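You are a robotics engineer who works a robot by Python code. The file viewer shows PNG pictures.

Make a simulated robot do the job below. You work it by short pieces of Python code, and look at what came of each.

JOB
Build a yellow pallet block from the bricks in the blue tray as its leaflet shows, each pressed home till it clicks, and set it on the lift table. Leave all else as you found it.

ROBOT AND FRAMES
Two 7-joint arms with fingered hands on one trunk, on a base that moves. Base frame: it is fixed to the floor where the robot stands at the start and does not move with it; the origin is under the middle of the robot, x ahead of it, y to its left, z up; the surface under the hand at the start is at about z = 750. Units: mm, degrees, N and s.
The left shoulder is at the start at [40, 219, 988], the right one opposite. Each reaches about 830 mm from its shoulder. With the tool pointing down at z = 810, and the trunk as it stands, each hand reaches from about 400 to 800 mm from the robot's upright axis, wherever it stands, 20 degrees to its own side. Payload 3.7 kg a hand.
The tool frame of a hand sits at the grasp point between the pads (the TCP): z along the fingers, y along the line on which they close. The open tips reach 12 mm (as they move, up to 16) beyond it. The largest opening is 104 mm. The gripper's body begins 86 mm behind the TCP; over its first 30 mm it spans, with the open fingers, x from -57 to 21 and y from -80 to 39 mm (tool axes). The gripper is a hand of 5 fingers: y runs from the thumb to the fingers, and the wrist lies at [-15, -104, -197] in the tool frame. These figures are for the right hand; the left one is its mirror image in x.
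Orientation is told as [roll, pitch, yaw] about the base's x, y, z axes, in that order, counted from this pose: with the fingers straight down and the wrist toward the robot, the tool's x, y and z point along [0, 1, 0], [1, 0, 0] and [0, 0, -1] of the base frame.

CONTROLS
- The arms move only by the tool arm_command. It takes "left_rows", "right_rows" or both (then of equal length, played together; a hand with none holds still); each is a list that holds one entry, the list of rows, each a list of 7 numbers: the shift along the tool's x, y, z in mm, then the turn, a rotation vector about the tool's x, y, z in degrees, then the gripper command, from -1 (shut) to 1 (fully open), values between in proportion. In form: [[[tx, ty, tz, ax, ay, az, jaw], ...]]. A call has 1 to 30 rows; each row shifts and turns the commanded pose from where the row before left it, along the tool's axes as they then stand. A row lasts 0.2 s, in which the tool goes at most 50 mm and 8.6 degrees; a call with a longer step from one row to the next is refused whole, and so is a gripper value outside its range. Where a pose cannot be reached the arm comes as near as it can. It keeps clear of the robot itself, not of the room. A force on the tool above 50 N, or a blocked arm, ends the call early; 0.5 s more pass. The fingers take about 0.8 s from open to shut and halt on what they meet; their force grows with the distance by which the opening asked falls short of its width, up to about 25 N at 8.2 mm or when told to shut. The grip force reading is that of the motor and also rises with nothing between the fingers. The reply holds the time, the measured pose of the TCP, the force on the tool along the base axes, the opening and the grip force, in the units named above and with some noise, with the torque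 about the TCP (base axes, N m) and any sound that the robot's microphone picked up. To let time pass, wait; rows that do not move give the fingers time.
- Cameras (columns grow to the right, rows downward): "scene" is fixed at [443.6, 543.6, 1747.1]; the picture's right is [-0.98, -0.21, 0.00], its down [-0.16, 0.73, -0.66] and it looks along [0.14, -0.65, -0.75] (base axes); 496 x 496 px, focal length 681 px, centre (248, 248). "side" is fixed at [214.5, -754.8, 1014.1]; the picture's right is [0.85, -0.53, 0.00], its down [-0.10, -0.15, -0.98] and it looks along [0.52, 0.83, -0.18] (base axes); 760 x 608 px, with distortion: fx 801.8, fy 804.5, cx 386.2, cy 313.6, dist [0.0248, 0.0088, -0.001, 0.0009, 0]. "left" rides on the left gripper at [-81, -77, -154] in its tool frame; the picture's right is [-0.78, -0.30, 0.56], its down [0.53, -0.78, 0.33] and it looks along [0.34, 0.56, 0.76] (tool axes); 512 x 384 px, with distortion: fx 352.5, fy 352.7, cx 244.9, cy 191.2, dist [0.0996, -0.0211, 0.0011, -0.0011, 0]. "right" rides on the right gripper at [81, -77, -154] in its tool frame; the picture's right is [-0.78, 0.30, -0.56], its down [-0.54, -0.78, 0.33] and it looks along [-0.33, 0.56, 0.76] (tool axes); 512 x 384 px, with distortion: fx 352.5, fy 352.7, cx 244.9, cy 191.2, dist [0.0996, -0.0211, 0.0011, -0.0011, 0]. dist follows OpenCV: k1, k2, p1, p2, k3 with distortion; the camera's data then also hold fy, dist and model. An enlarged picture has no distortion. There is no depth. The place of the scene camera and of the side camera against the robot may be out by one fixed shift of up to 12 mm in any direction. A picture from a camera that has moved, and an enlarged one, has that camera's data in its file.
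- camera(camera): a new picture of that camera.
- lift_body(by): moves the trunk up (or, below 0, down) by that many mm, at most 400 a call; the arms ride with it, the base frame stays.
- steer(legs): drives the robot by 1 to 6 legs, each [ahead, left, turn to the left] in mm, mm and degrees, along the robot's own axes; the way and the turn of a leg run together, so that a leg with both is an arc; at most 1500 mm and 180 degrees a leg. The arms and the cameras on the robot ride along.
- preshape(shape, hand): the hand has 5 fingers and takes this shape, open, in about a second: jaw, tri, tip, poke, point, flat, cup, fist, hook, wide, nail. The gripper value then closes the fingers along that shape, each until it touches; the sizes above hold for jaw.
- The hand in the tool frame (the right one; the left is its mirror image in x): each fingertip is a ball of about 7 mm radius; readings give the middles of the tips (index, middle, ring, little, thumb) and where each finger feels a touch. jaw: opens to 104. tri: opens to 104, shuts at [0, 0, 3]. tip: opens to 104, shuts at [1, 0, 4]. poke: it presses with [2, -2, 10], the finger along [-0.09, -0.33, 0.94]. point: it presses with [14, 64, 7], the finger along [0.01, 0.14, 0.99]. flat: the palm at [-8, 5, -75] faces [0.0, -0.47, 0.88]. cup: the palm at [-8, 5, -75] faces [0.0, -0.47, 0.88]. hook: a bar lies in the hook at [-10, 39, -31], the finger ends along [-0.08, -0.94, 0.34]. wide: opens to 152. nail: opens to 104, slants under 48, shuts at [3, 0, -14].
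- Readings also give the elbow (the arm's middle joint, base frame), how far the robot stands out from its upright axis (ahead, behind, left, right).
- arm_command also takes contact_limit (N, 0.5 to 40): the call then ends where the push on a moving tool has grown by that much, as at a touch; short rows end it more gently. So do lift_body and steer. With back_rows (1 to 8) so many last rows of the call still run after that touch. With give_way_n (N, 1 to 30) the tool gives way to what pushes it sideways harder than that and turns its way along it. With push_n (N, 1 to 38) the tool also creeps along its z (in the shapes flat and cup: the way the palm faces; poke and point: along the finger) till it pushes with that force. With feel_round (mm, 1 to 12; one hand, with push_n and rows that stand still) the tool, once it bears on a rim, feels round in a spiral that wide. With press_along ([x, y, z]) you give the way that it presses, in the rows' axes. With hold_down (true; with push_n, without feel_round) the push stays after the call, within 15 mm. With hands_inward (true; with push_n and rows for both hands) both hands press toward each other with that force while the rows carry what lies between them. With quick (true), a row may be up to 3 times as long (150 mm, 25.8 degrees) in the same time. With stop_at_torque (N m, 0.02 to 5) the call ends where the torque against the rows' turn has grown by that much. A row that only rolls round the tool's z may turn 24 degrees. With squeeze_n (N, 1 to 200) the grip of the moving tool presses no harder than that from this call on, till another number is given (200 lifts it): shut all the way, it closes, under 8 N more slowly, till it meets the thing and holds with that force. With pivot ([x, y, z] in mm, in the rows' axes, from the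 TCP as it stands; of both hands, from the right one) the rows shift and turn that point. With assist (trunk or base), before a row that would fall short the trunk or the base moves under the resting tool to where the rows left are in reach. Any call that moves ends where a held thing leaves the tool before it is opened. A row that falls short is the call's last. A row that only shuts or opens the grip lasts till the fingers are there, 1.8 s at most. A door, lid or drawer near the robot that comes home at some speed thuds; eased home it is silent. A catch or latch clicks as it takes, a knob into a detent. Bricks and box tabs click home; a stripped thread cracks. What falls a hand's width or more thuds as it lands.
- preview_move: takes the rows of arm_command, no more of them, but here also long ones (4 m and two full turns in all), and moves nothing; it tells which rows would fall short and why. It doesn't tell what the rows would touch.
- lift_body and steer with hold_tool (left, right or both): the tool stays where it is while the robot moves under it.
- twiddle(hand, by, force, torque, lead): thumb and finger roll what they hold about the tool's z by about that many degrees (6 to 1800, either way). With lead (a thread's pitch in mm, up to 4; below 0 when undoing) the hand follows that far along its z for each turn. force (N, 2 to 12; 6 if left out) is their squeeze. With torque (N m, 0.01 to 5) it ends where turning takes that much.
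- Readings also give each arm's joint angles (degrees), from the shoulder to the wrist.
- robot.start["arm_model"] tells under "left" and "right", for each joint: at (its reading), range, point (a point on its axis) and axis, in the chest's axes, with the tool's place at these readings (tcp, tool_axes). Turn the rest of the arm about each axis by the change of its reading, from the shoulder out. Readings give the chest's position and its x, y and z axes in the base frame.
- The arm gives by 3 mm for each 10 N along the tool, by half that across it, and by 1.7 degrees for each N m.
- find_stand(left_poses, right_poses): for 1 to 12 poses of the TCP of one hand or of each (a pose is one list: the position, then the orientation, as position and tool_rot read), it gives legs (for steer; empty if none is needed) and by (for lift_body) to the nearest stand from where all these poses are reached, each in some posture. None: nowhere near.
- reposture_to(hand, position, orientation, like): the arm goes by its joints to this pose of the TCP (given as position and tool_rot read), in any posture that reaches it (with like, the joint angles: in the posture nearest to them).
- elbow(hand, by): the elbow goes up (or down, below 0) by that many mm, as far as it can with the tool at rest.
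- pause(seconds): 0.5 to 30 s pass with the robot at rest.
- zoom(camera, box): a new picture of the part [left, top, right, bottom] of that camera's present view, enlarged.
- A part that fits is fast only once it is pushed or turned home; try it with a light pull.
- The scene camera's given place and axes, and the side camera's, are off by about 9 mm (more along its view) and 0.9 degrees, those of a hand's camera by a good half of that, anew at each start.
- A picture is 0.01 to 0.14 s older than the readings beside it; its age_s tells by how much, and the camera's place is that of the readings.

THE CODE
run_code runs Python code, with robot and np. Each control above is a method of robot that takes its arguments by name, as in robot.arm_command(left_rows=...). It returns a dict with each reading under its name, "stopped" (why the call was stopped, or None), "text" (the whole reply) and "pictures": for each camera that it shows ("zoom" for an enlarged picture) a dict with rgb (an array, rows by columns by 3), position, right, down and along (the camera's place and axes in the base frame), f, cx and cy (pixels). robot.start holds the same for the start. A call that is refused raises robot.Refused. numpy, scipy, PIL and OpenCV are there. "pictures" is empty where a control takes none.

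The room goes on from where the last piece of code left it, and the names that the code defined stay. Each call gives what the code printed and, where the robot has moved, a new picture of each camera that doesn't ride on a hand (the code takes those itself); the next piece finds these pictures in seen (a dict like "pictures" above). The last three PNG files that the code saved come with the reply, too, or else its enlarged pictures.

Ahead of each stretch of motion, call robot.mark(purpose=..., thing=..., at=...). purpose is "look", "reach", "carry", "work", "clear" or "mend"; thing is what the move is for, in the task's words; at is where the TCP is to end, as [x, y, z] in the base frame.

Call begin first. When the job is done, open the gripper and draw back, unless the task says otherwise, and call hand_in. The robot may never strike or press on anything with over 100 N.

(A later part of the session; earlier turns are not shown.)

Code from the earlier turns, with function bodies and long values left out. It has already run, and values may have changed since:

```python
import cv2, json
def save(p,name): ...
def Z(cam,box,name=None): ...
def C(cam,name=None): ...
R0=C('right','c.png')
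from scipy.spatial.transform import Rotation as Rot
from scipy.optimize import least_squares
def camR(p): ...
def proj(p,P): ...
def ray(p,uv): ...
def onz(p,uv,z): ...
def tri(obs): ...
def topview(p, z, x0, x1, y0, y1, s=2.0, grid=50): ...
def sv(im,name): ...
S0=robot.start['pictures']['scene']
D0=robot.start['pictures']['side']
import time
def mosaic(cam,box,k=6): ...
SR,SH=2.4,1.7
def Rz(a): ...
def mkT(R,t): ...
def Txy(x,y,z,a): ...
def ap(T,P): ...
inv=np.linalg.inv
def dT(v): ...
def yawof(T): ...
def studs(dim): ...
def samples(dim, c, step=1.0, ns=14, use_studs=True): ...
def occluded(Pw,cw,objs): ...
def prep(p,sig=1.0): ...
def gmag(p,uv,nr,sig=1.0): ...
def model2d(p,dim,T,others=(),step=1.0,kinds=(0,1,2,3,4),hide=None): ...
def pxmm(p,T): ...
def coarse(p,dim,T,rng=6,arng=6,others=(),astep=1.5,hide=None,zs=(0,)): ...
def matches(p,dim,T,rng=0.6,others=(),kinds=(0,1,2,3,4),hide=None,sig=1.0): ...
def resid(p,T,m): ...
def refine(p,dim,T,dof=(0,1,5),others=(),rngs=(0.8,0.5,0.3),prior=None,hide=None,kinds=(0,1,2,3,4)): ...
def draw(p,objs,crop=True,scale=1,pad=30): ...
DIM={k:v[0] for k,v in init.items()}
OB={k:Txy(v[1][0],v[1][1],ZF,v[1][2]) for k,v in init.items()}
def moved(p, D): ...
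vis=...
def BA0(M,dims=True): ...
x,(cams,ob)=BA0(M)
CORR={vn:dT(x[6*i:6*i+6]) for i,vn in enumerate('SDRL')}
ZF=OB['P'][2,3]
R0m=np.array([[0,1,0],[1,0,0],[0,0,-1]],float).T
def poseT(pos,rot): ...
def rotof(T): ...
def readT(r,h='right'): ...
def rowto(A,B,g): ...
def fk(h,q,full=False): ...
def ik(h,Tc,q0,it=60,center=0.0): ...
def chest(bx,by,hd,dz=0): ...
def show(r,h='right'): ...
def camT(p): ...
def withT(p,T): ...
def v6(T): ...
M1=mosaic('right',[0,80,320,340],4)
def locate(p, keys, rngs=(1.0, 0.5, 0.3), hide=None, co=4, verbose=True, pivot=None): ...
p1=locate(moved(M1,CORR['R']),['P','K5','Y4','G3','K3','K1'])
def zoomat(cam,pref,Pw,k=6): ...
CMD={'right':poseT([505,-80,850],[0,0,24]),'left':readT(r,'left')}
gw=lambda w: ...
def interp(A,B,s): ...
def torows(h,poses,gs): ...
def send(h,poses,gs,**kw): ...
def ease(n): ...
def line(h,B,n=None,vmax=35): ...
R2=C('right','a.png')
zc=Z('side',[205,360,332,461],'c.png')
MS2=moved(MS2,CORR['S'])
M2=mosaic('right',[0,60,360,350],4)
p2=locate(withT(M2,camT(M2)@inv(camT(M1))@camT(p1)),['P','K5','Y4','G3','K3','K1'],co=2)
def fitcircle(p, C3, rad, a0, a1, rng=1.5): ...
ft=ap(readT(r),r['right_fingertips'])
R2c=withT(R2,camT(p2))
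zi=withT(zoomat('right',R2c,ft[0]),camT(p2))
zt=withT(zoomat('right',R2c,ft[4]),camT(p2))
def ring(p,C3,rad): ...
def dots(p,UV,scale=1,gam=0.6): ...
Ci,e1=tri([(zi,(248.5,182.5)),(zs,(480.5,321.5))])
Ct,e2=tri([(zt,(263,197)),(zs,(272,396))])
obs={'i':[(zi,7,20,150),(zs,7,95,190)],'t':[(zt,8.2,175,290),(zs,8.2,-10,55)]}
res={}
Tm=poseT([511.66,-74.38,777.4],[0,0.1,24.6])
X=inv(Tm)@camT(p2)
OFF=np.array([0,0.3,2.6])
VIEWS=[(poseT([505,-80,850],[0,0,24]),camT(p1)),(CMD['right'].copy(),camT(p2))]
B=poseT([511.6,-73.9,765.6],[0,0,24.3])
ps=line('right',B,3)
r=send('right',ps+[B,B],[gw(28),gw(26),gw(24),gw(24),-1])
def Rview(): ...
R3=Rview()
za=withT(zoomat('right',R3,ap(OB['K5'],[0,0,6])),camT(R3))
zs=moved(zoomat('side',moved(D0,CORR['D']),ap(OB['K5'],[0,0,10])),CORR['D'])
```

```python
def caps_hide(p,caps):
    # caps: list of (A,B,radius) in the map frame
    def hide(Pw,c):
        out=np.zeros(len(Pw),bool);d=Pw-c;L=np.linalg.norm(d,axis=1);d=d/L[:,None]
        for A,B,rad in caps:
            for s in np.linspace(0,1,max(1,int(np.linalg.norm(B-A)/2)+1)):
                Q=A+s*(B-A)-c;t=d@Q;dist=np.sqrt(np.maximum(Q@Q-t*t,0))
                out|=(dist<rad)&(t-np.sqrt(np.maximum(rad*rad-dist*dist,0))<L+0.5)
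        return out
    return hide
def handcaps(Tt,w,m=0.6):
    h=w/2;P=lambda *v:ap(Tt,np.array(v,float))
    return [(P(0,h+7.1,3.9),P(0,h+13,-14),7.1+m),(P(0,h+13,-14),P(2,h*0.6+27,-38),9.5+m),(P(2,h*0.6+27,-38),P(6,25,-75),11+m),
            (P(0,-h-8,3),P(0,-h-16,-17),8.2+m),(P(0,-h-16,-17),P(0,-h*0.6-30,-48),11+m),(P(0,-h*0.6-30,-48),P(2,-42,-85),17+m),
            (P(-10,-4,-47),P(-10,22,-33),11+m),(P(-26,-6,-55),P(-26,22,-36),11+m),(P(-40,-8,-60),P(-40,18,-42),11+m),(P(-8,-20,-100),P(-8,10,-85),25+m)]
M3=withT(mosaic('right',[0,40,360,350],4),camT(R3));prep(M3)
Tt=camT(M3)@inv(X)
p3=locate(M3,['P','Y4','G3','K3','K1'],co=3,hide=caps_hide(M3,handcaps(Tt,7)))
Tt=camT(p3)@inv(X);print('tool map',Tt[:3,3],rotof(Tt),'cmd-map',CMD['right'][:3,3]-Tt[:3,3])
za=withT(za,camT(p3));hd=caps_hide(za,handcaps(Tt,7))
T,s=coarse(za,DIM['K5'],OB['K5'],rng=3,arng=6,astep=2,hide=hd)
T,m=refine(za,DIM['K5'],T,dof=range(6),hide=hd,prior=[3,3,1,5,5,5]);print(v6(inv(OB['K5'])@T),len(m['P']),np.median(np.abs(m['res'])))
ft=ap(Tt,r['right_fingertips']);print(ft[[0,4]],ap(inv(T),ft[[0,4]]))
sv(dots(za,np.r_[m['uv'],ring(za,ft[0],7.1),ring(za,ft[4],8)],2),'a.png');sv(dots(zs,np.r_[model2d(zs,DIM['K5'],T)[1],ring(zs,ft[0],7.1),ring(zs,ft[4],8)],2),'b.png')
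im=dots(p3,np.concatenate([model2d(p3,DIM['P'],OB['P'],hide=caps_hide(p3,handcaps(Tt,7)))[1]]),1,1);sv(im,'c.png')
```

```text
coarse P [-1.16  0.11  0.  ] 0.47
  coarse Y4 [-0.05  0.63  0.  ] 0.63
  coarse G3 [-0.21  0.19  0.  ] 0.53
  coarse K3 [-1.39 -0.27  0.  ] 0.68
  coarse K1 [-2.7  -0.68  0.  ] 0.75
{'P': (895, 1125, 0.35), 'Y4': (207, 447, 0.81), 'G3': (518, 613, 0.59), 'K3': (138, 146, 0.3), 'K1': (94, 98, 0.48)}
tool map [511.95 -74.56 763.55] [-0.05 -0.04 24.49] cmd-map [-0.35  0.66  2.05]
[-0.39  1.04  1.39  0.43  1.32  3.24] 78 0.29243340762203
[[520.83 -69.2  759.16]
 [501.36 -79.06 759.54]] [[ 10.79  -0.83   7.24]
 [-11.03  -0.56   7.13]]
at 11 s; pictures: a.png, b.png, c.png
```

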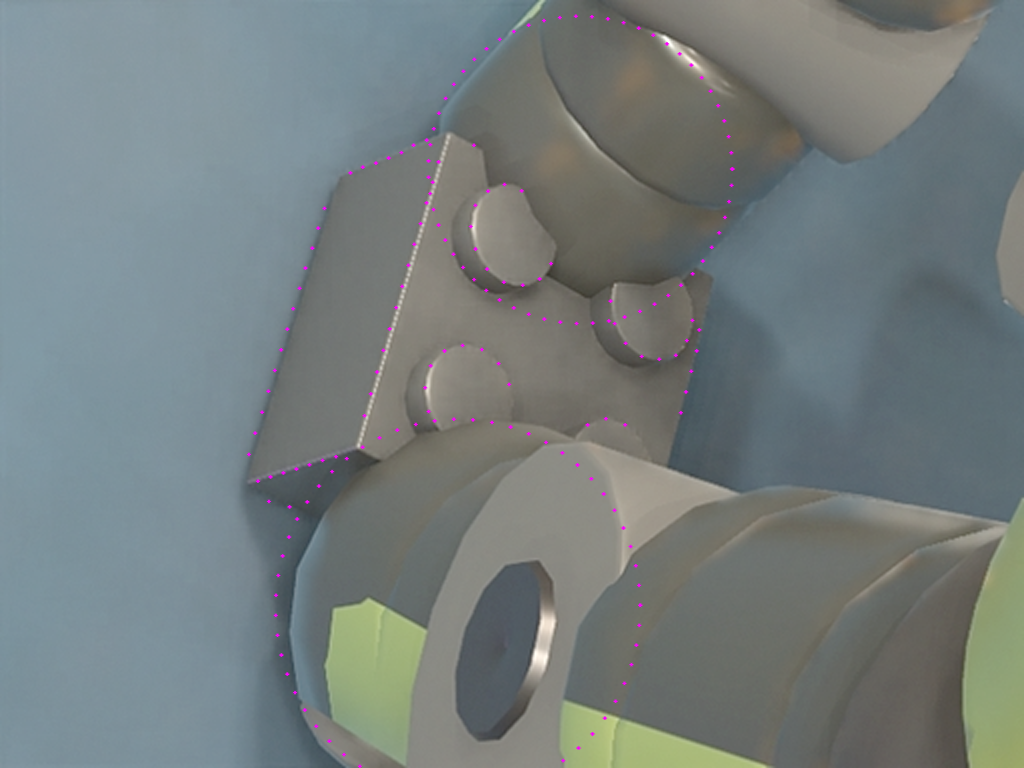

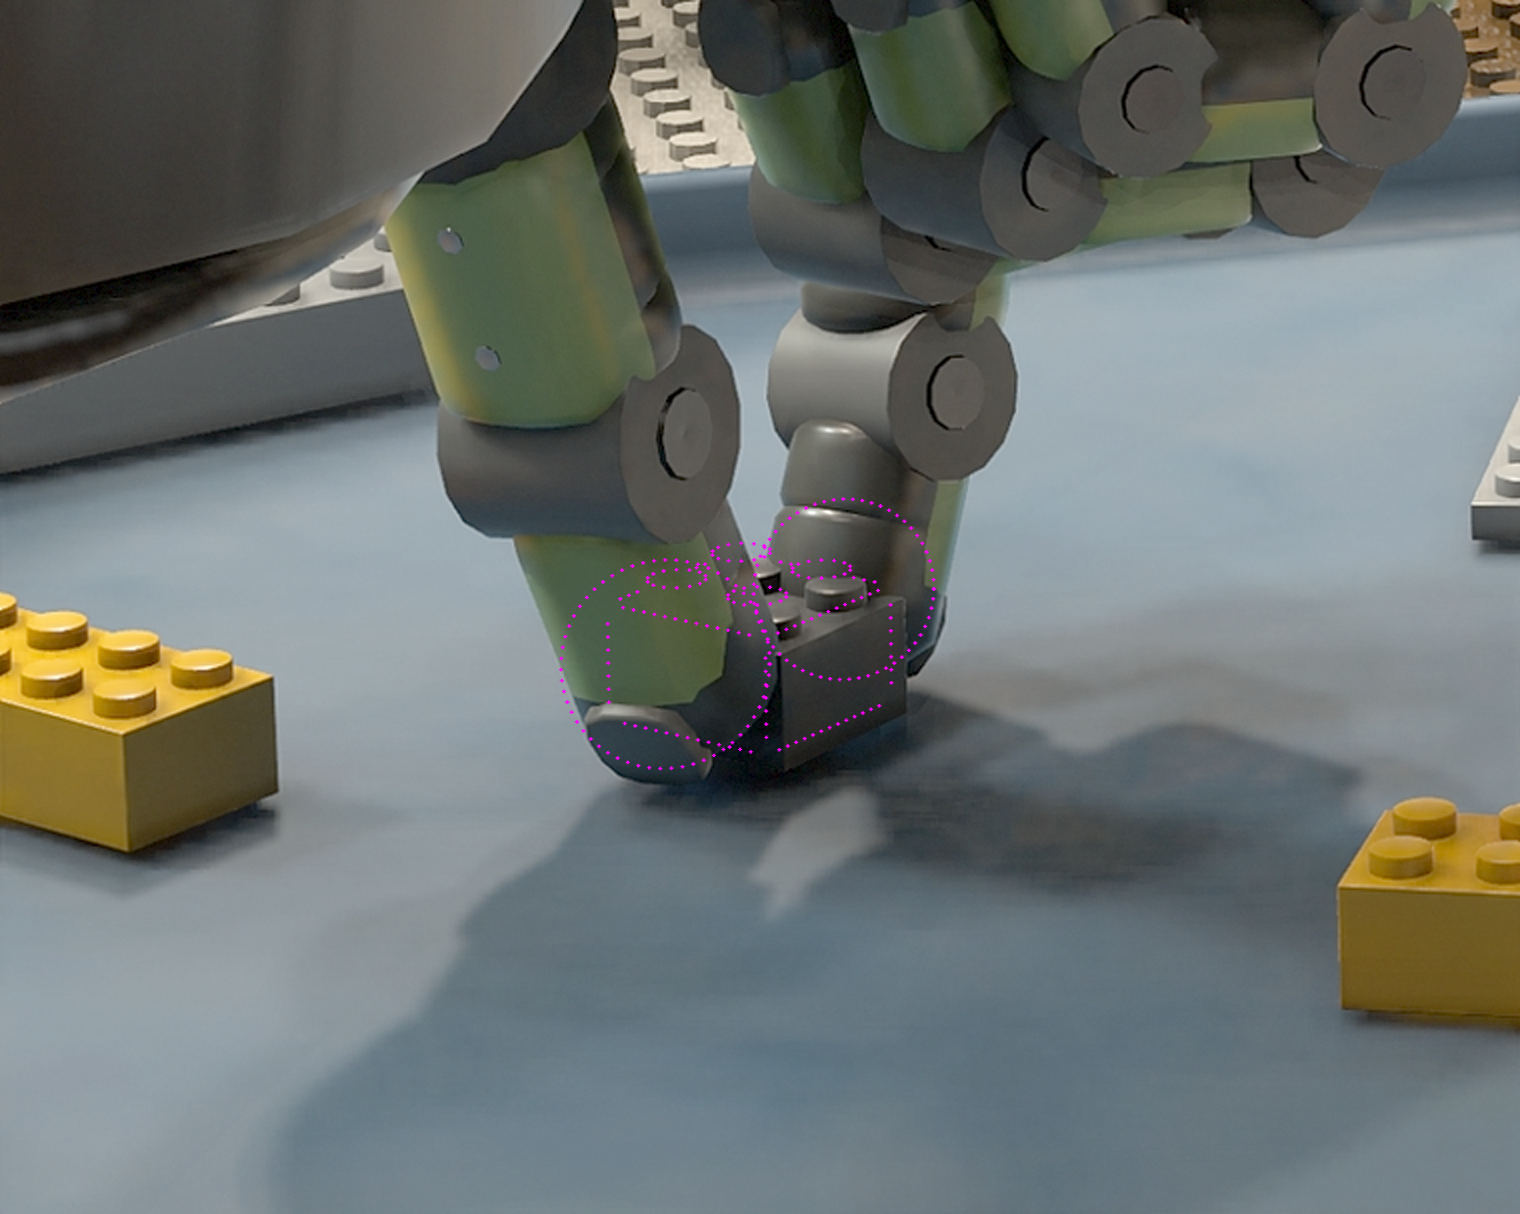

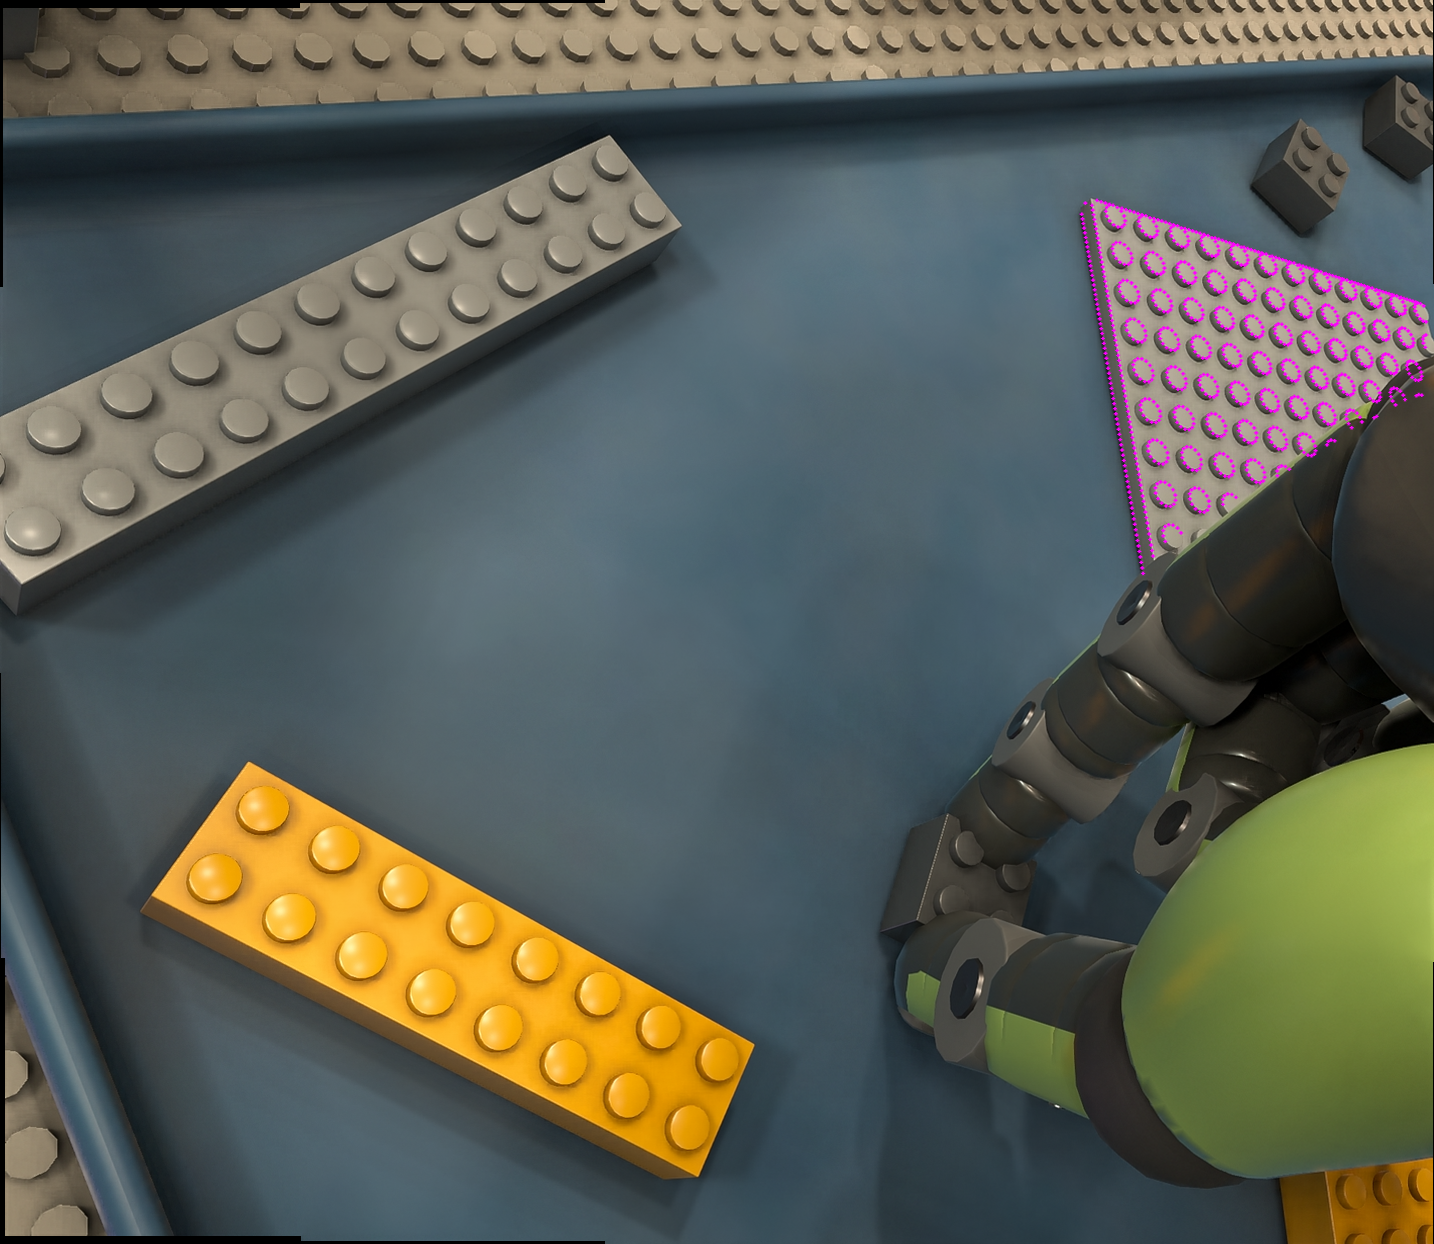

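```python
lib2=r'''
def sdf_box(dim,T,P):
    n,m,H=dim;Q=ap(inv(T),P)-[0,0,(H+SH)/2];q=np.abs(Q)-[4*n-0.1,4*m-0.1,(H+SH)/2]
    return np.linalg.norm(np.maximum(q,0),axis=1)+np.minimum(q.max(1),0)
RIM=[((750,-6),(445,69)),((445,69),(346,-336)),((346,-336),(668,-414)),((668,-414),(770,-12))]
RIM=[((750,-6),(450,68)),((441,55),(349,-320)),((400,-348),(660,-412)),((670,-405),(766,-25))]
def sdf_rim(P):
    d=np.full(len(P),1e9)
    for a,b in RIM:
        a=np.array(a,float);b=np.array(b,float);L=np.linalg.norm(b-a);t=(b-a)/L
        s=np.clip((P[:,:2]-a)@t,-25,L+25);h=np.linalg.norm(P[:,:2]-a-s[:,None]*t,axis=1)
        d=np.minimum(d,np.hypot(h,np.maximum(P[:,2]-(ZF+10),0))-3)
    return d
def handballs(Tt,w):
    S=[];R=[]
    for A,B,rad in handcaps(Tt,w,0):
        for s in np.linspace(0,1,5): S.append(A+s*(B-A));R.append(rad)
    return np.array(S),np.array(R)
def brickpts(dim):
    n,m,H=dim;a,b=4*n-0.1,4*m-0.1
    return np.array([[x,y,0] for x in np.linspace(-a,a,n*2+1) for y in(-b,0,b)])
def clearance(poses,ws,held=None,skip=(),start=None):
    # poses in the command frame; returns per row the least gap and to what
    out=[];A=CMD['right'] if start is None else start
    if np.isscalar(ws): ws=[ws]*len(poses)
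    for B,w in zip(poses,ws):
        best=(1e9,'')
        for s in(0.25,0.5,0.75,1):
            Tt=mkT(np.eye(3),-OFF)@interp(A,B,s);S,R=handballs(Tt,w)
            if held: Q=ap(Tt@held[1],brickpts(DIM[held[0]]));S=np.r_[S,Q];R=np.r_[R,np.zeros(len(Q))]
            for k in OB:
                if k in skip or (held and k==held[0]):continue
                best=min(best,(float((sdf_box(DIM[k],OB[k],S)-R).min().round(1)),k))
            best=min(best,(float((sdf_rim(S)-R).min().round(1)),'rim'))
        out.append(best);A=B
    return out
def arc(B,h1=35,h2=35,A=None,vmax=38,n=None,r0=0.12,r1=0.88):
    A=CMD['right'] if A is None else A
    p0,p3=A[:3,3],B[:3,3];p1=p0+[0,0,h1];p2=p3+[0,0,h2]
    t=np.linspace(0,1,400)[:,None]
    # quintic: leaves and arrives upright
    cp=[p0,p0+[0,0,h1*0.6],p1+[0,0,h1*0.3],p2+[0,0,h2*0.3],p3+[0,0,h2*0.6],p3]
    from math import comb
    P=sum(comb(5,i)*t**i*(1-t)**(5-i)*cp[i] for i in range(6))
    an=np.degrees(Rot.from_matrix(A[:3,:3].T@B[:3,:3]).magnitude())
    u=np.clip((t[:,0]-r0)/(r1-r0),0,1);u=0.6*u+0.4*(3*u*u-2*u**3)
    ds=np.linalg.norm(np.diff(P,axis=0),axis=1)/vmax;cv=np.r_[np.linalg.norm(np.diff(P,2,axis=0),axis=1),0]
    tn=np.diff(P,axis=0);tn/=np.linalg.norm(tn,axis=1,keepdims=True)+1e-12;bend=np.r_[np.linalg.norm(np.diff(tn,axis=0),axis=1),0]/0.8
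    ds=np.sqrt(ds**2+(np.diff(u)*an/8.0)**2+bend**2);s=np.r_[0,np.cumsum(ds)]
    if n is None:n=max(4,int(np.ceil(s[-1]*1.13)))
    e=np.arange(1,n+1)/n;e=0.75*e+0.25*(3*e*e-2*e**3);out=[]
    for v in e*s[-1]:
        i=min(np.searchsorted(s,v),399);T=interp(A,B,u[i]);T[:3,3]=P[i];out.append(T)
    out[-1]=B.copy();return out
def jointfit(vs,grp,free,iters=(0.8,0.5,0.3),verbose=True):
    """vs: list of dict(p,hide,sig(6 prior or None),tag); grp: name -> (list of (dim,T rel), T); free: name -> 6 priors (0 = fixed)"""
    tags=sorted({v['tag'] for v in vs});gs=list(grp);G={g:grp[g][1].copy() for g in gs};G0={g:G[g].copy() for g in gs}
    sig={v['tag']:np.array(v['sig'],float) for v in vs};piv={v['tag']:v['piv'] for v in vs}
    S=np.concatenate([sig[t] for t in tags]+[np.array(free.get(g,np.zeros(6)),float) for g in gs]);act=S>0;x=np.zeros(len(S))
    def state(x):
        Dv={t:piv[t]@dT(x[6*i:6*i+6])@inv(piv[t]) for i,t in enumerate(tags)};o=6*len(tags)
        return [withT(v['p'],Dv[v['tag']]@camT(v['p'])) for v in vs],{g:G0[g]@dT(x[o+6*i:o+6*i+6]) for i,g in enumerate(gs)},Dv
    for v in vs: prep(v['p'])
    for rg in iters:
        ps,G,_=state(x);allo=[(d,G[g]@Tr) for g in gs for d,Tr in grp[g][0]];Ms=[]
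        for vi,(v,p) in enumerate(zip(vs,ps)):
            j=0
            for g in gs:
                L=[]
                for d,Tr in grp[g][0]:
                    T=G[g]@Tr;oth=[o for i,o in enumerate(allo) if i!=j and np.linalg.norm(o[1][:3,3]-T[:3,3])<130];j+=1
                    if g in v.get('skip',()):continue
                    m=matches(p,d,T,rg,others=oth,hide=v['hide'])
                    if m is not None and len(m['P'])>2: m['P']=ap(Tr,m['P']);L.append(m)
                if L: m={s:np.concatenate([m[s] for m in L]) for s in('P','uv','nr','w','K')};m['n']=sum(m_['n'] for m_ in L);Ms.append((vi,g,m))
        def f(xa):
            xx=x.copy();xx[act]=xa;ps,G,_=state(xx);R=[]
            for vi,g,m in Ms:
                r=resid(ps[vi],G[g],m)*m['w'];R.append(np.sign(r)*np.sqrt(np.log1p((r/0.8)**2))*0.8*vs[vi].get('wt',1)*min(1,np.sqrt(400/len(r))))
            return np.r_[np.concatenate(R),xa/S[act]]
        s=least_squares(f,x[act],max_nfev=30);x[act]=s.x
    ps,G,Dv=state(x)
    if verbose: print([(vs[vi]['tag'],g,len(m['P']),m['n'],float(np.median(np.abs(resid(ps[vi],G[g],m))).round(2))) for vi,g,m in Ms])
    return ps,G,Dv,Ms
'''
exec(lib2)
I4=np.eye(4)
pv=mkT(np.eye(3),OB['K5'][:3,3]);hd=caps_hide(za,handcaps(Tt,7))
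ps,G,Dv,Ms=jointfit([dict(p=za,hide=hd,sig=[0]*6,tag='R',piv=pv),dict(p=zs,hide=hd,sig=[0]*6,tag='D',piv=pv)],{'K5':([(DIM['K5'],I4)],T@Txy(0,-1,-1.4,0))},{'K5':[3,3,3,5,5,5]})
print(v6(inv(OB['K5'])@G['K5']))
INH=inv(Tt)@G['K5'];print('in hand',v6(INH@mkT(R0m,[0,0,0])))
def target(u,v,lev,ang): return OB['P']@Txy(u,v,3.2+9.6*lev,ang)
def tocmd(Tmap): return mkT(np.eye(3),OFF)@Tmap
def level(T,Tb,inh):
    # keep the tool upright; put the held brick's bottom middle and heading on Tb
    yw=yawof(Tb)-yawof(poseT([0,0,0],[0,0,0])@inh);R=poseT([0,0,0],[0,0,yw]);R[:3,3]=Tb[:3,3]-ap(R,inh[:3,3]);return R
TG=target(-40,-32,0,90)
B=tocmd(level(None,Txy(0,0,6.5,0)@TG,INH));print(B[:3,3],rotof(B))
ps=arc(B,22,16);print([p[:3,3].round(0).tolist() for p in ps]);print(clearance(ps,7,('K5',INH)))
print(robot.preview_move(right_rows=[torows('right',ps,[-1]*len(ps))])['text'][:200])
```

```text
[('R', 'K5', 73, 73, 0.34), ('D', 'K5', 48, 55, 0.28)]
[ 0.5   0.2  -0.02 -0.12  0.49  3.66]
in hand [ 0.66  0.2  12.79  0.53 -0.07 -3.51]
[590.83 -62.8  775.88] [ 0.    0.   50.35]
[[513.0, -74.0, 775.0], [519.0, -73.0, 781.0], [534.0, -71.0, 787.0], [553.0, -68.0, 790.0], [572.0, -65.0, 789.0], [585.0, -64.0, 786.0], [590.0, -63.0, 782.0], [591.0, -63.0, 776.0]]
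[(20.7, 'Y4'), (25.2, 'Y4'), (34.7, 'Y4'), (24.5, 'P'), (18.2, 'P'), (14.4, 'P'), (10.4, 'P'), (4.7, 'P')]
every row is in reach
right fingertips at the last pose, as now bent (base frame): [[596.0, -54.0, 771.0], [595.0, -71.0, 823.0], [606.0, -84.0, 831.0], [614.0, -92.0, 837.0], [584.0, -71.0, 772.0]]
at 11 s; pictures: scene, side
```

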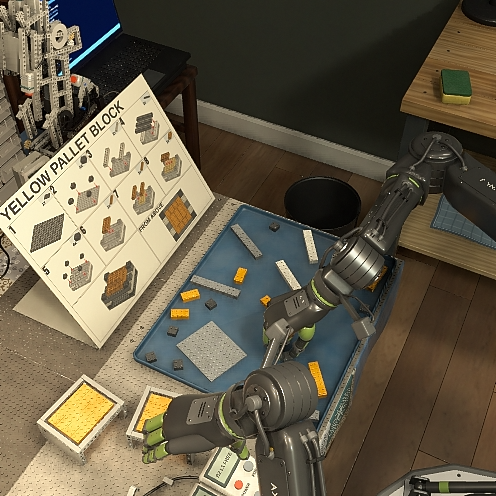

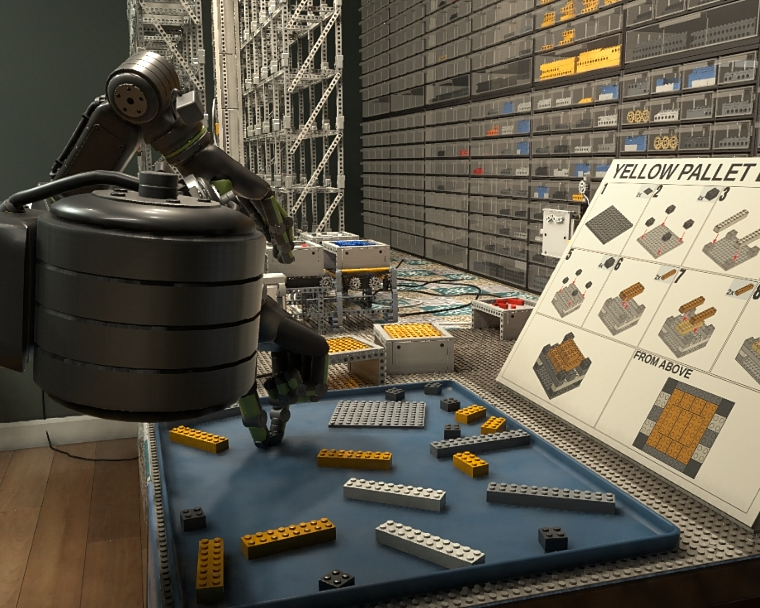

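```python
robot.mark(purpose='carry',thing='black 2x2 brick',at=[591,-63,769])
r=send('right',ps,-1);print(r['right_fingertips'])
D0c=moved(D0,CORR['D']);S0c=moved(S0,CORR['S'])
def sidez(Pw,k=6): return moved(zoomat('side',D0c,Pw,k),CORR['D'])
def scenez(Pw,k=6): return moved(zoomat('scene',S0c,Pw,k),CORR['S'])
def rightm(Pws,k=5,pad=12):
    pr=withT(R0,mkT(np.eye(3),-OFF)@CMD['right']@X);u=proj(pr,Pws)
    box=np.r_[np.maximum(u.min(0)-pad,0),np.minimum(u.max(0)+pad,[380,384])]
    return withT(mosaic('right',list(box),k),camT(pr))
def corners(dim,T):
    n,m,H=dim;return ap(T,[[x,y,z] for x in(-4*n,4*n) for y in(-4*m,4*m) for z in(0,H+2)])
Tt=mkT(np.eye(3),-OFF)@CMD['right']
pr=rightm(np.r_[corners(DIM['P'],OB['P']),corners(DIM['K5'],Tt@INH)]);pd=sidez(ap(OB['P'],[-12,-10,12]));pc=scenez(ap(OB['P'],[-10,-5,8]))
save(pr,'a.png');save(pd,'b.png');save(pc,'c.png')
```

```text
t 12.7 pos [591.2, -63.7, 778.2] rot [0.0, 0.1, 50.4] F [-0.2, 0.9, 0.5] Tq [0.01, 0.0, 0.04] w 0.0 gf 25.2 stopped: None
    {"right joints allow a turn about the tool's z of": [180.0, -150.0]}
[[4.8, -14.4, -2.6], [-8.9, -2.8, -48.9], [-25.2, -6.6, -57.2], [-35.8, -8.2, -63.0], [-5.9, 6.8, -3.6]]
at 14 s; pictures: scene, side, a.png, b.png, c.png
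```

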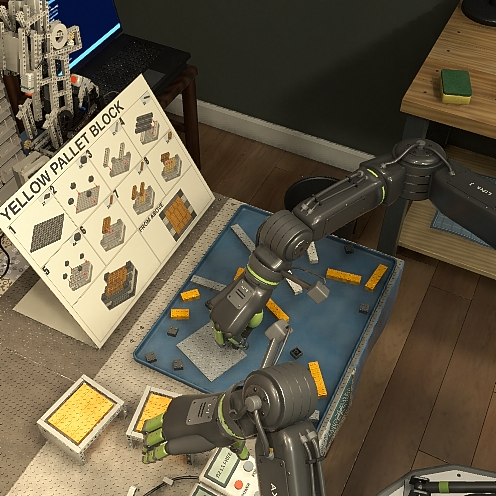

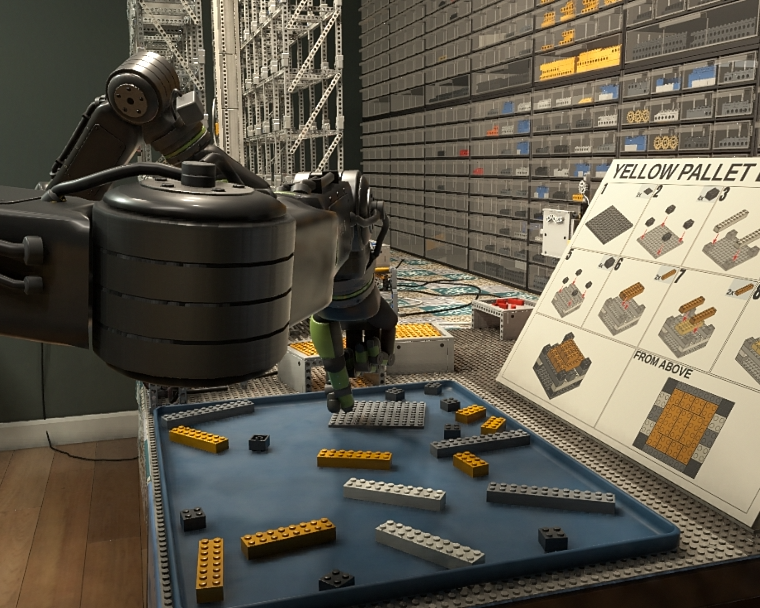

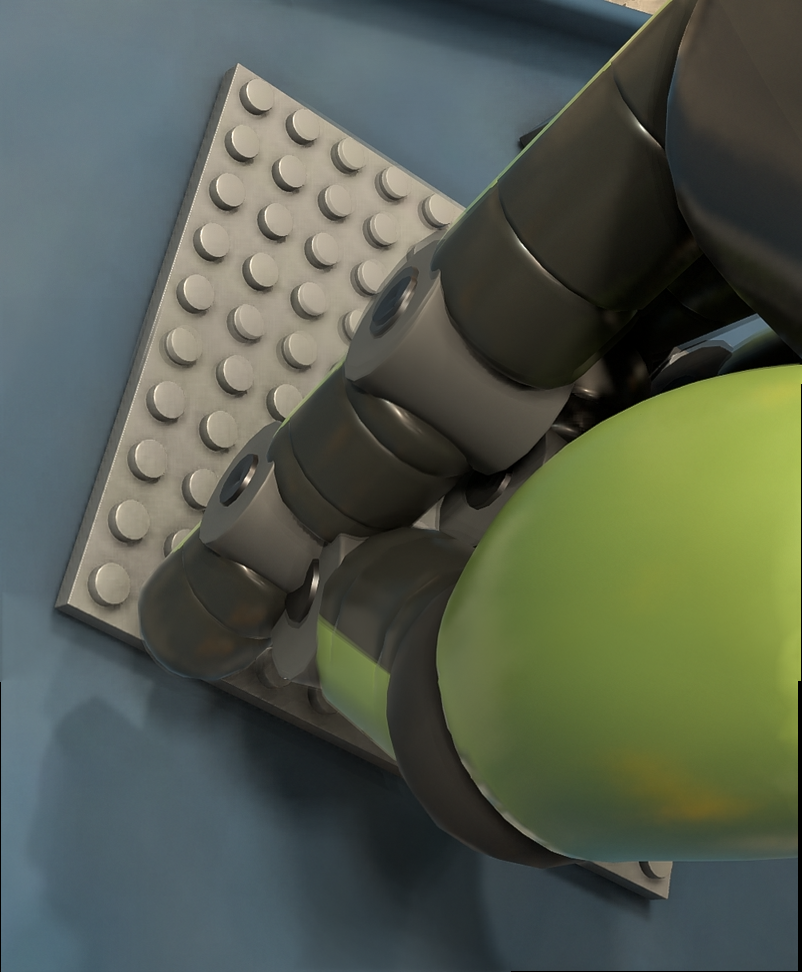

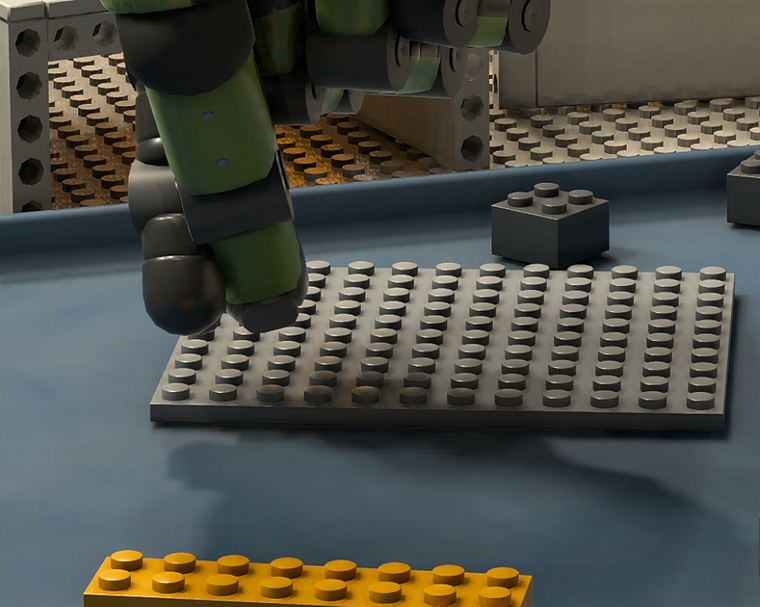

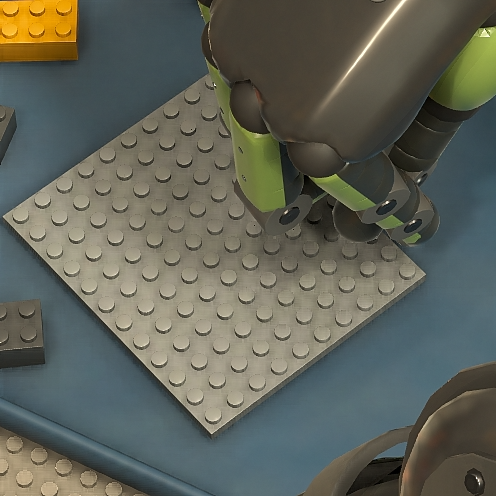

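```python
pd=sidez([497,-82,757]);save(pd,'a.png');pc=scenez([497,-82,757]);save(pc,'b.png')
pr=Rview();save(pr,'c.png')
print(r['text'][-900:])
```

```text
[28.7, 60.4, -0.1], [42.6, 56.7, -18.9], [-0.5, -59.1, 1.8]]
left_joint angles: [71.0, 26.4, -43.8, 105.5, 43.9, -110.0, 49.6]
left_elbow: [385.0, 397.2, 912.4]
right_position: [591.2, -63.7, 778.2]
right_tool_rot: [0.0, 0.1, 50.4]
right_contact_force: [-0.2, 0.9, 0.5]
right_ft_torque: [0.01, 0.0, 0.04]
right_gripper_width: 0.0
right_gripper_force: 25.2
right_shape: tip
right_fingertips: [[4.8, -14.4, -2.6], [-8.9, -2.8, -48.9], [-25.2, -6.6, -57.2], [-35.8, -8.2, -63.0], [-5.9, 6.8, -3.6]]
right_joint angles: [81.0, 43.8, -81.1, 97.5, 82.1, -56.6, 3.0]
right_elbow: [342.9, -375.2, 960.0]
right joints allow a turn about the tool's z of: [180.0, -150.0]
trunk travel left (down, up): [-230.0, 242.0]
robot x, y, heading: [64.0, 52.0, 0.0]
stands out: [603.0, 425.0, 422.0, 495.0]
chest position: [65.3, 49.7, 993.5]
chest axes: [[1.0, 0.0, -0.0021], [0.0, 1.0, 0.0003], [0.0021, -0.0003, 1.0]]
at 17 s; pictures: a.png, b.png, c.png
```

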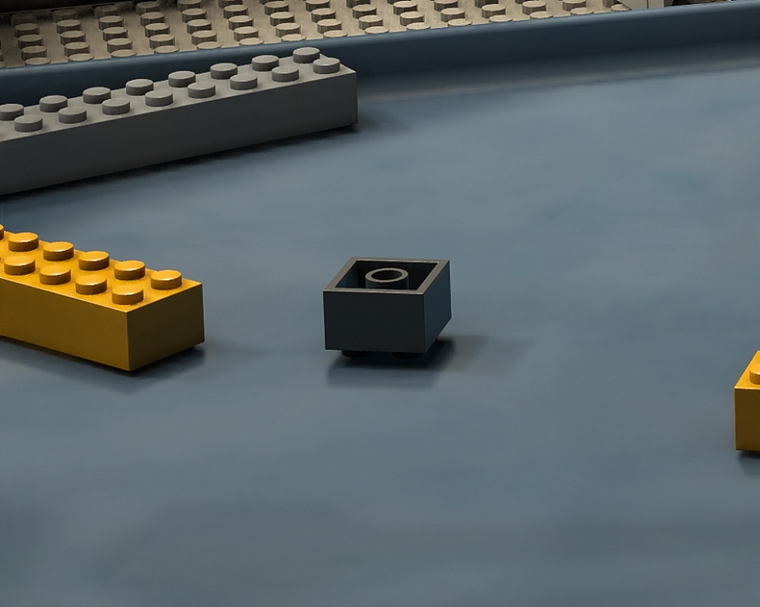

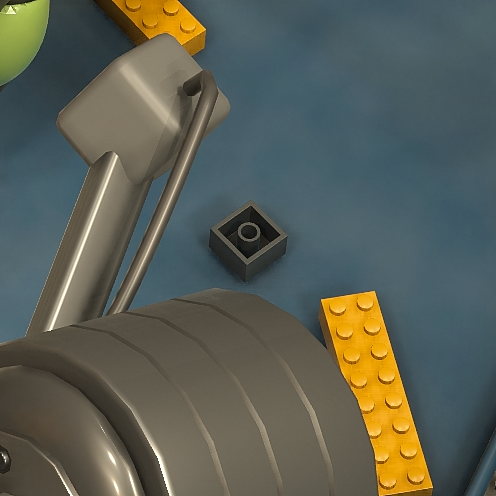

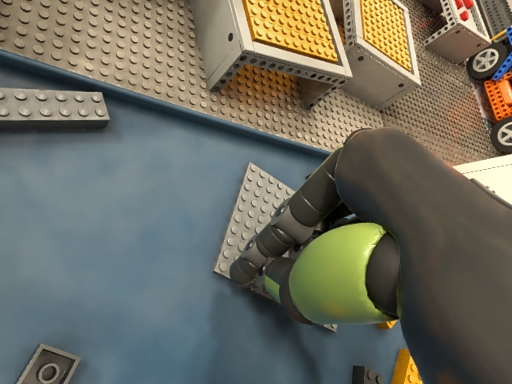

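```python
from scipy.sparse import lil_matrix
OBo=dict(OB);OBo['P0']=ob['P'].copy();DIM['P0']=DIM['P']
free_=[k for k in OB if k!='P']
VV={'S':(cams['S'],[k for k in vis['S'] if k!='P']+['P0'],None),
    'S2':(MS2,['P','Y4'],None),
    'D':(cams['D'],[k for k in vis['D'] if k!='P']+['P0'],None),
    'R0':(cams['R'],[k for k in vis['R'] if k!='P']+['P0'],None),
    'L':(cams['L'],['K1','K3','P0','G3'],None),
    'R1':(p1,['P0','K5','Y4','G3','K3','K1'],caps_hide(p1,handcaps(camT(p1)@inv(X),104))),
    'R2':(p2,['P','K5','Y4','G3','K3','K1'],caps_hide(p2,handcaps(camT(p2)@inv(X),33))),
    'R3':(p3,['P','Y4','G3','K3','K1'],caps_hide(p3,handcaps(camT(p3)@inv(X),7)))}
MD2=moved(mosaic('side',[150,385,540,480],5),CORR['D']);prep(MD2)
VV['D2']=(MD2,['P','G3','Y4','K3','K1','K2','y1'],caps_hide(MD2,handcaps(mkT(np.eye(3),-OFF)@CMD['right'],0,4)))
camof={'S':'S','S2':'S','D':'D','D2':'D','R0':'R0','L':'L','R1':'R1','R2':'R2','R3':'R3'};cn=['S','D','R0','L','R1','R2','R3'];on=list(OBo)
rs=np.random.default_rng(1);CD={c:np.eye(4) for c in cn};pv=mkT(np.eye(3),[560,-150,755]);O0={k:OBo[k].copy() for k in on}
t=time.time()
for rg in(1.0,0.6,0.4,0.3):
    Ms=[]
    for vn,(p,ks,hd) in VV.items():
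        p=withT(p,CD[camof[vn]]@camT(p))
        for k in ks:
            m=matches(p,DIM[k],OBo[k],rg,others=[(DIM[j],OBo[j]) for j in on if j!=k and j[0]!='P' and np.linalg.norm(OBo[j][:3,3]-OBo[k][:3,3])<80],hide=hd)
            if m is None or len(m['P'])<10:continue
            i=rs.permutation(len(m['P']))[:500 if k[0]=='P' else 200];Ms.append((vn,p,k,{s:m[s][i] for s in('P','uv','nr','w')}))
    nx=6*len(cn)+3*len(on);Sp=lil_matrix((sum(len(m['P']) for *_,m in Ms)+nx,nx),dtype=int);o=0
    for vn,p,k,m in Ms:
        n=len(m['P']);i=cn.index(camof[vn]);j=6*len(cn)+3*on.index(k);Sp[o:o+n,6*i:6*i+6]=1;Sp[o:o+n,j:j+3]=1;o+=n
    Sp[o:,:]=np.eye(nx,dtype=int);sg=np.r_[np.tile([5,5,5,1,1,1],len(cn)),np.tile([1.5,1.5,3],len(on))]
    def f(x):
        Dv={c:pv@dT(x[6*i:6*i+6])@inv(pv) for i,c in enumerate(cn)};R=[]
        for vn,p,k,m in Ms:
            j=6*len(cn)+3*on.index(k);r_=resid(p,inv(Dv[camof[vn]])@OBo[k]@Txy(x[j],x[j+1],0,x[j+2]),m)*m['w'];R.append(np.sign(r_)*np.sqrt(np.log1p((r_/0.8)**2))*0.8)
        return np.r_[np.concatenate(R),x/sg]
    from scipy.optimize._numdiff import approx_derivative,group_columns
    grp_=group_columns(Sp.tocsc());x_=np.zeros(nx)
    for it in range(6):
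        r0_=f(x_);J=approx_derivative(f,x_,method='2-point',abs_step=1e-4,f0=r0_,sparsity=(Sp.tocsc(),grp_));x_-=np.linalg.solve((J.T@J).toarray(),J.T@r0_)
    for i,c in enumerate(cn):CD[c]=pv@dT(x_[6*i:6*i+6])@inv(pv)@CD[c]
    for i,k in enumerate(on):j=6*len(cn)+3*i;OBo[k]=OBo[k]@Txy(x_[j],x_[j+1],0,x_[j+2])
    print(rg,np.sqrt(np.mean(f(x_)**2)),time.time()-t)
for c in cn:print(c,v6(inv(pv)@CD[c]@pv))
print({k:v6(inv(O0[k])@OBo[k])[[0,1,5]].round(2).tolist() for k in on})
print([(vn,k,float(np.median(np.abs(resid(withT(VV[vn][0],CD[camof[vn]]@camT(VV[vn][0])),OBo[k],m))).round(2))) for vn,p,k,m in Ms])
```

```text
1.0 0.7338423558534357 3.793625831604004
0.6 0.5695451589544376 7.487096548080444
0.4 0.553712815876251 11.665419340133667
0.3 0.553593567965988 15.361278772354126
S [ 0.23  2.51  2.6  -0.02 -0.05  0.22]
D [-0.17 -0.74  0.5  -0.03 -0.01  0.19]
R0 [ 0.2   0.39  0.33 -0.07 -0.05  0.19]
L [-0.77  0.99  3.76 -0.35  0.26  0.34]
R1 [ 0.    0.61  0.72 -0.06  0.08  0.18]
R2 [ 0.34  0.75  0.08  0.15 -0.01  0.3 ]
R3 [0.19 0.69 0.32 0.12 0.03 0.32]
{'P': [-0.4, 1.21, 0.26], 'K1': [1.38, 0.94, 0.52], 'K2': [0.65, 1.36, 0.26], 'K3': [0.83, 1.19, 0.49], 'K4': [1.3, -0.09, 0.3], 'K5': [0.35, 0.46, 0.48], 'K6': [1.23, 0.84, 0.17], 'K7': [0.83, -0.61, 0.17], 'K8': [0.37, -0.07, 0.27], 'W1': [0.3, 0.86, 0.24], 'W2': [0.34, 1.07, 0.22], 'G1': [0.82, 1.0, 0.2], 'G2': [0.62, 1.35, 0.21], 'G3': [-0.26, 0.57, 0.17], 'Y1': [0.12, 0.73, 0.2], 'Y2': [0.71, -0.04, 0.19], 'Y3': [-0.07, -0.71, 0.16], 'Y4': [-0.16, -0.09, 0.32], 'y1': [1.12, 0.93, 0.07], 'y2': [1.45, 0.33, 0.17], 'y3': [0.71, -0.96, 0.23], 'P0': [-0.12, 0.54, 0.27]}
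[('S', 'K1', 0.34), ('S', 'K2', 0.26), ('S', 'K3', 0.33), ('S', 'K4', 0.23), ('S', 'K5', 0.27), ('S', 'K6', 0.29), ('S', 'K7', 0.28), ('S', 'K8', 0.28), ('S', 'W1', 0.17), ('S', 'W2', 0.17), ('S', 'G1', 0.21), ('S', 'G2', 0.22), ('S', 'Y1', 0.19), ('S', 'Y2', 0.36), ('S', 'Y3', 0.2), ('S', 'y1', 0.35), ('S', 'y2', 0.36), ('S', 'y3', 0.27), ('S', 'P0', 0.41), ('S2', 'P', 0.32), ('S2', 'Y4', 0.21), ('D', 'K1', 0.32), ('D', 'K2', 0.22), ('D', 'K5', 0.39), ('D', 'K6', 0.23), ('D', 'K8', 0.33), ('D', 'W1', 0.23), ('D', 'W2', 0.18), ('D', 'G1', 0.24), ('D', 'G2', 0.23), ('D', 'Y1', 0.32), ('D', 'Y2', 0.15), ('D', 'Y3', 0.33), ('D', 'Y4', 0.36), ('D', 'y1', 0.25), ('D', 'y3', 0.28), ('D', 'P0', 0.26), ('R0', 'Y1', 0.25), ('R0', 'W1', 0.28), ('R0', 'W2', 0.23), ('R0', 'Y2', 0.3), ('R0', 'Y3', 0.38), ('R0', 'K7', 0.34), ('R0', 'y3', 0.22), ('R0', 'G1', 0.31), ('R0', 'G2', 0.3), ('R0', 'P0', 0.32), ('L', 'K1', 0.38), ('L', 'K3', 0.35), ('L', 'P0', 0.45), ('L', 'G3', 0.54), ('R1', 'P0', 0.32), ('R1', 'K5', 0.23), ('R1', 'Y4', 0.29), ('R1', 'G3', 0.3), ('R1', 'K3', 0.24), ('R1', 'K1', 0.28), ('R2', 'P', 0.34), ('R2', 'K5', 0.25), ('R2', 'Y4', 0.29), ('R2', 'G3', 0.28), ('R2', 'K3', 0.27), ('R2', 'K1', 0.33), ('R3', 'P', 0.33), ('R3', 'Y4', 0.29), ('R3', 'G3', 0.29), ('R3', 'K3', 0.27), ('R3', 'K1', 0.39), ('D2', 'P', 0.3), ('D2', 'G3', 0.21), ('D2', 'Y4', 0.37), ('D2', 'K3', 0.29), ('D2', 'K1', 0.29), ('D2', 'K2', 0.2), ('D2', 'y1', 0.21)]
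at 20 s; pictures: 180_zoom.png, 181_zoom.png, 182_zoom.png
```

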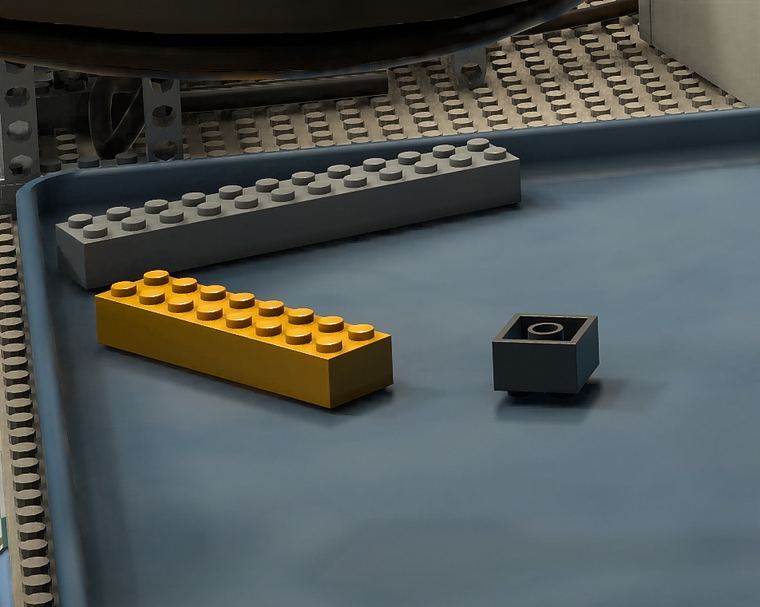

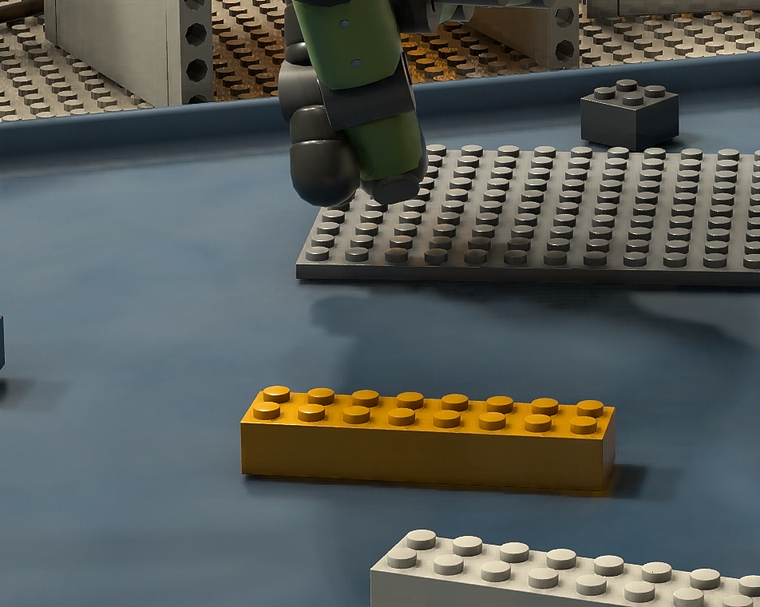

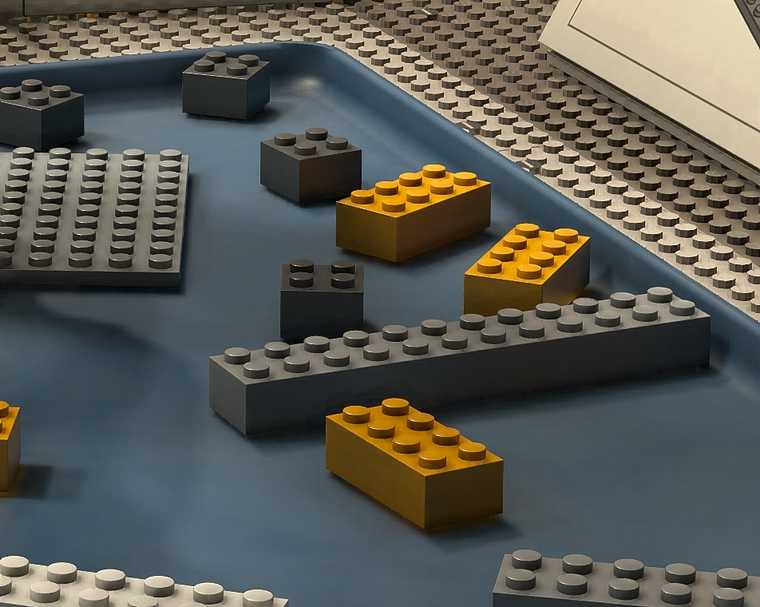

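```python
Wg=inv(pv@Txy(0.2,0.6,0,0.22)@inv(pv))
K5old=Wg@OBo['K5']
for k in OB: OB[k]=Wg@OBo[k]
for c,raw in(('S',S0),('D',D0)):
    CORR[c]=inv(camT(raw))@Wg@CD[c]@camT(raw)@CORR[c]
D0c=moved(D0,CORR['D']);S0c=moved(S0,CORR['S'])
cR2=Wg@CD['R2']@camT(p2);zi=withT(zi,cR2);zt=withT(zt,cR2);zs0=moved(zc,CORR['D'])
obs={'i':[(zi,7,20,150),(zs0,7,95,190)],'t':[(zt,8.2,175,290),(zs0,8.2,-10,55)]}
for nm in 'it':
    C0=res[nm][:3]
    for rg in(1.0,0.5):
        U=[fitcircle(p,C0,rad,a0,a1,rg) for p,rad,a0,a1 in obs[nm]]
        def f(x): return np.concatenate([np.linalg.norm(np.cross(x[:3]-p['position'],ray(p,u)),axis=1)-x[3] for (p,_,_,_),u in zip(obs[nm],U)])
        s=least_squares(f,np.r_[C0,obs[nm][0][1]],loss='soft_l1',f_scale=0.1);C0=s.x[:3]
    print(nm,s.x);res[nm]=s.x
d=res['i'][:3]-res['t'][:3];d[2]=0;d/=np.linalg.norm(d);print(np.degrees(np.arctan2(d[1],d[0])))
g=(res['i'][:3]-res['i'][3]*d+res['t'][:3]+res['t'][3]*d)/2;g[2]=(res['i'][2]-res['i'][3]+res['t'][2]-res['t'][3])/2+10.9
X=inv(poseT(g,[0,0.1,24.5]))@cR2;print(g,v6(X));OFF=np.array([511.6,-74.1,780])-g;print(OFF)
# the dropped brick
OB['K5']=Txy(497,-82,ZF+SH,50)
def graspT(k,yaw,dz=0.6,du=0,dv=0):
    T=OB[k];a=yawof(T);a+=90*np.round((yaw-a)/90)
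    return poseT(T[:3,3]+[0,0,10.9+dz],[0,0,a])@mkT(np.eye(3),[du,dv,0])
Gm=graspT('K4',53);B=tocmd(Txy(0,0,14,0)@Gm);print(B[:3,3],rotof(B))
ps=arc(B,14,12);print(clearance(ps,26),clearance([tocmd(Gm)],26,skip=['K4'],start=B))
robot.mark(purpose='reach',thing='black 2x2 brick',at=[float(v) for v in tocmd(Gm)[:3,3]])
r=send('right',ps,gw(26));print(r['right_fingertips'])
pr=rightm(np.r_[corners(DIM['K4'],OB['K4']),corners(DIM['P'],OB['P'])]);pd=sidez(ap(OB['K4'],[0,0,12]));save(pr,'a.png');save(pd,'b.png')
```

```text
i [533.78 -64.15 773.46   7.1 ]
t [489.09 -85.09 774.64   8.02]
25.104894788030567
[511.86 -74.42 777.39] [  86.09  -77.54 -155.23  -38.57   38.36  143.5 ]
[-0.26  0.32  2.61]
[ 667.28 -153.45  778.89] [ 0.    0.   52.82]
[(7.6, 'P'), (11.9, 'P'), (16.7, 'P'), (20.6, 'P'), (13.4, 'K4'), (11.2, 'K4'), (8.9, 'K4')] [(3.3, 'G1')]
t 21.4 pos [666.4, -154.1, 778.8] rot [0.4, 0.0, 52.6] F [0.2, 0.2, 0.0] Tq [0.02, 0.01, 0.0] w 27.7 gf 0.0 stopped: None
    {"right joints allow a turn about the tool's z of": [170.0, -50.0]}
[[0.9, 19.4, 3.6], [-8.5, -2.8, -47.1], [-23.9, -6.9, -55.0], [-34.8, -8.0, -62.1], [0.1, -20.7, 2.6]]
at 21 s; pictures: scene, side, a.png, b.png
```

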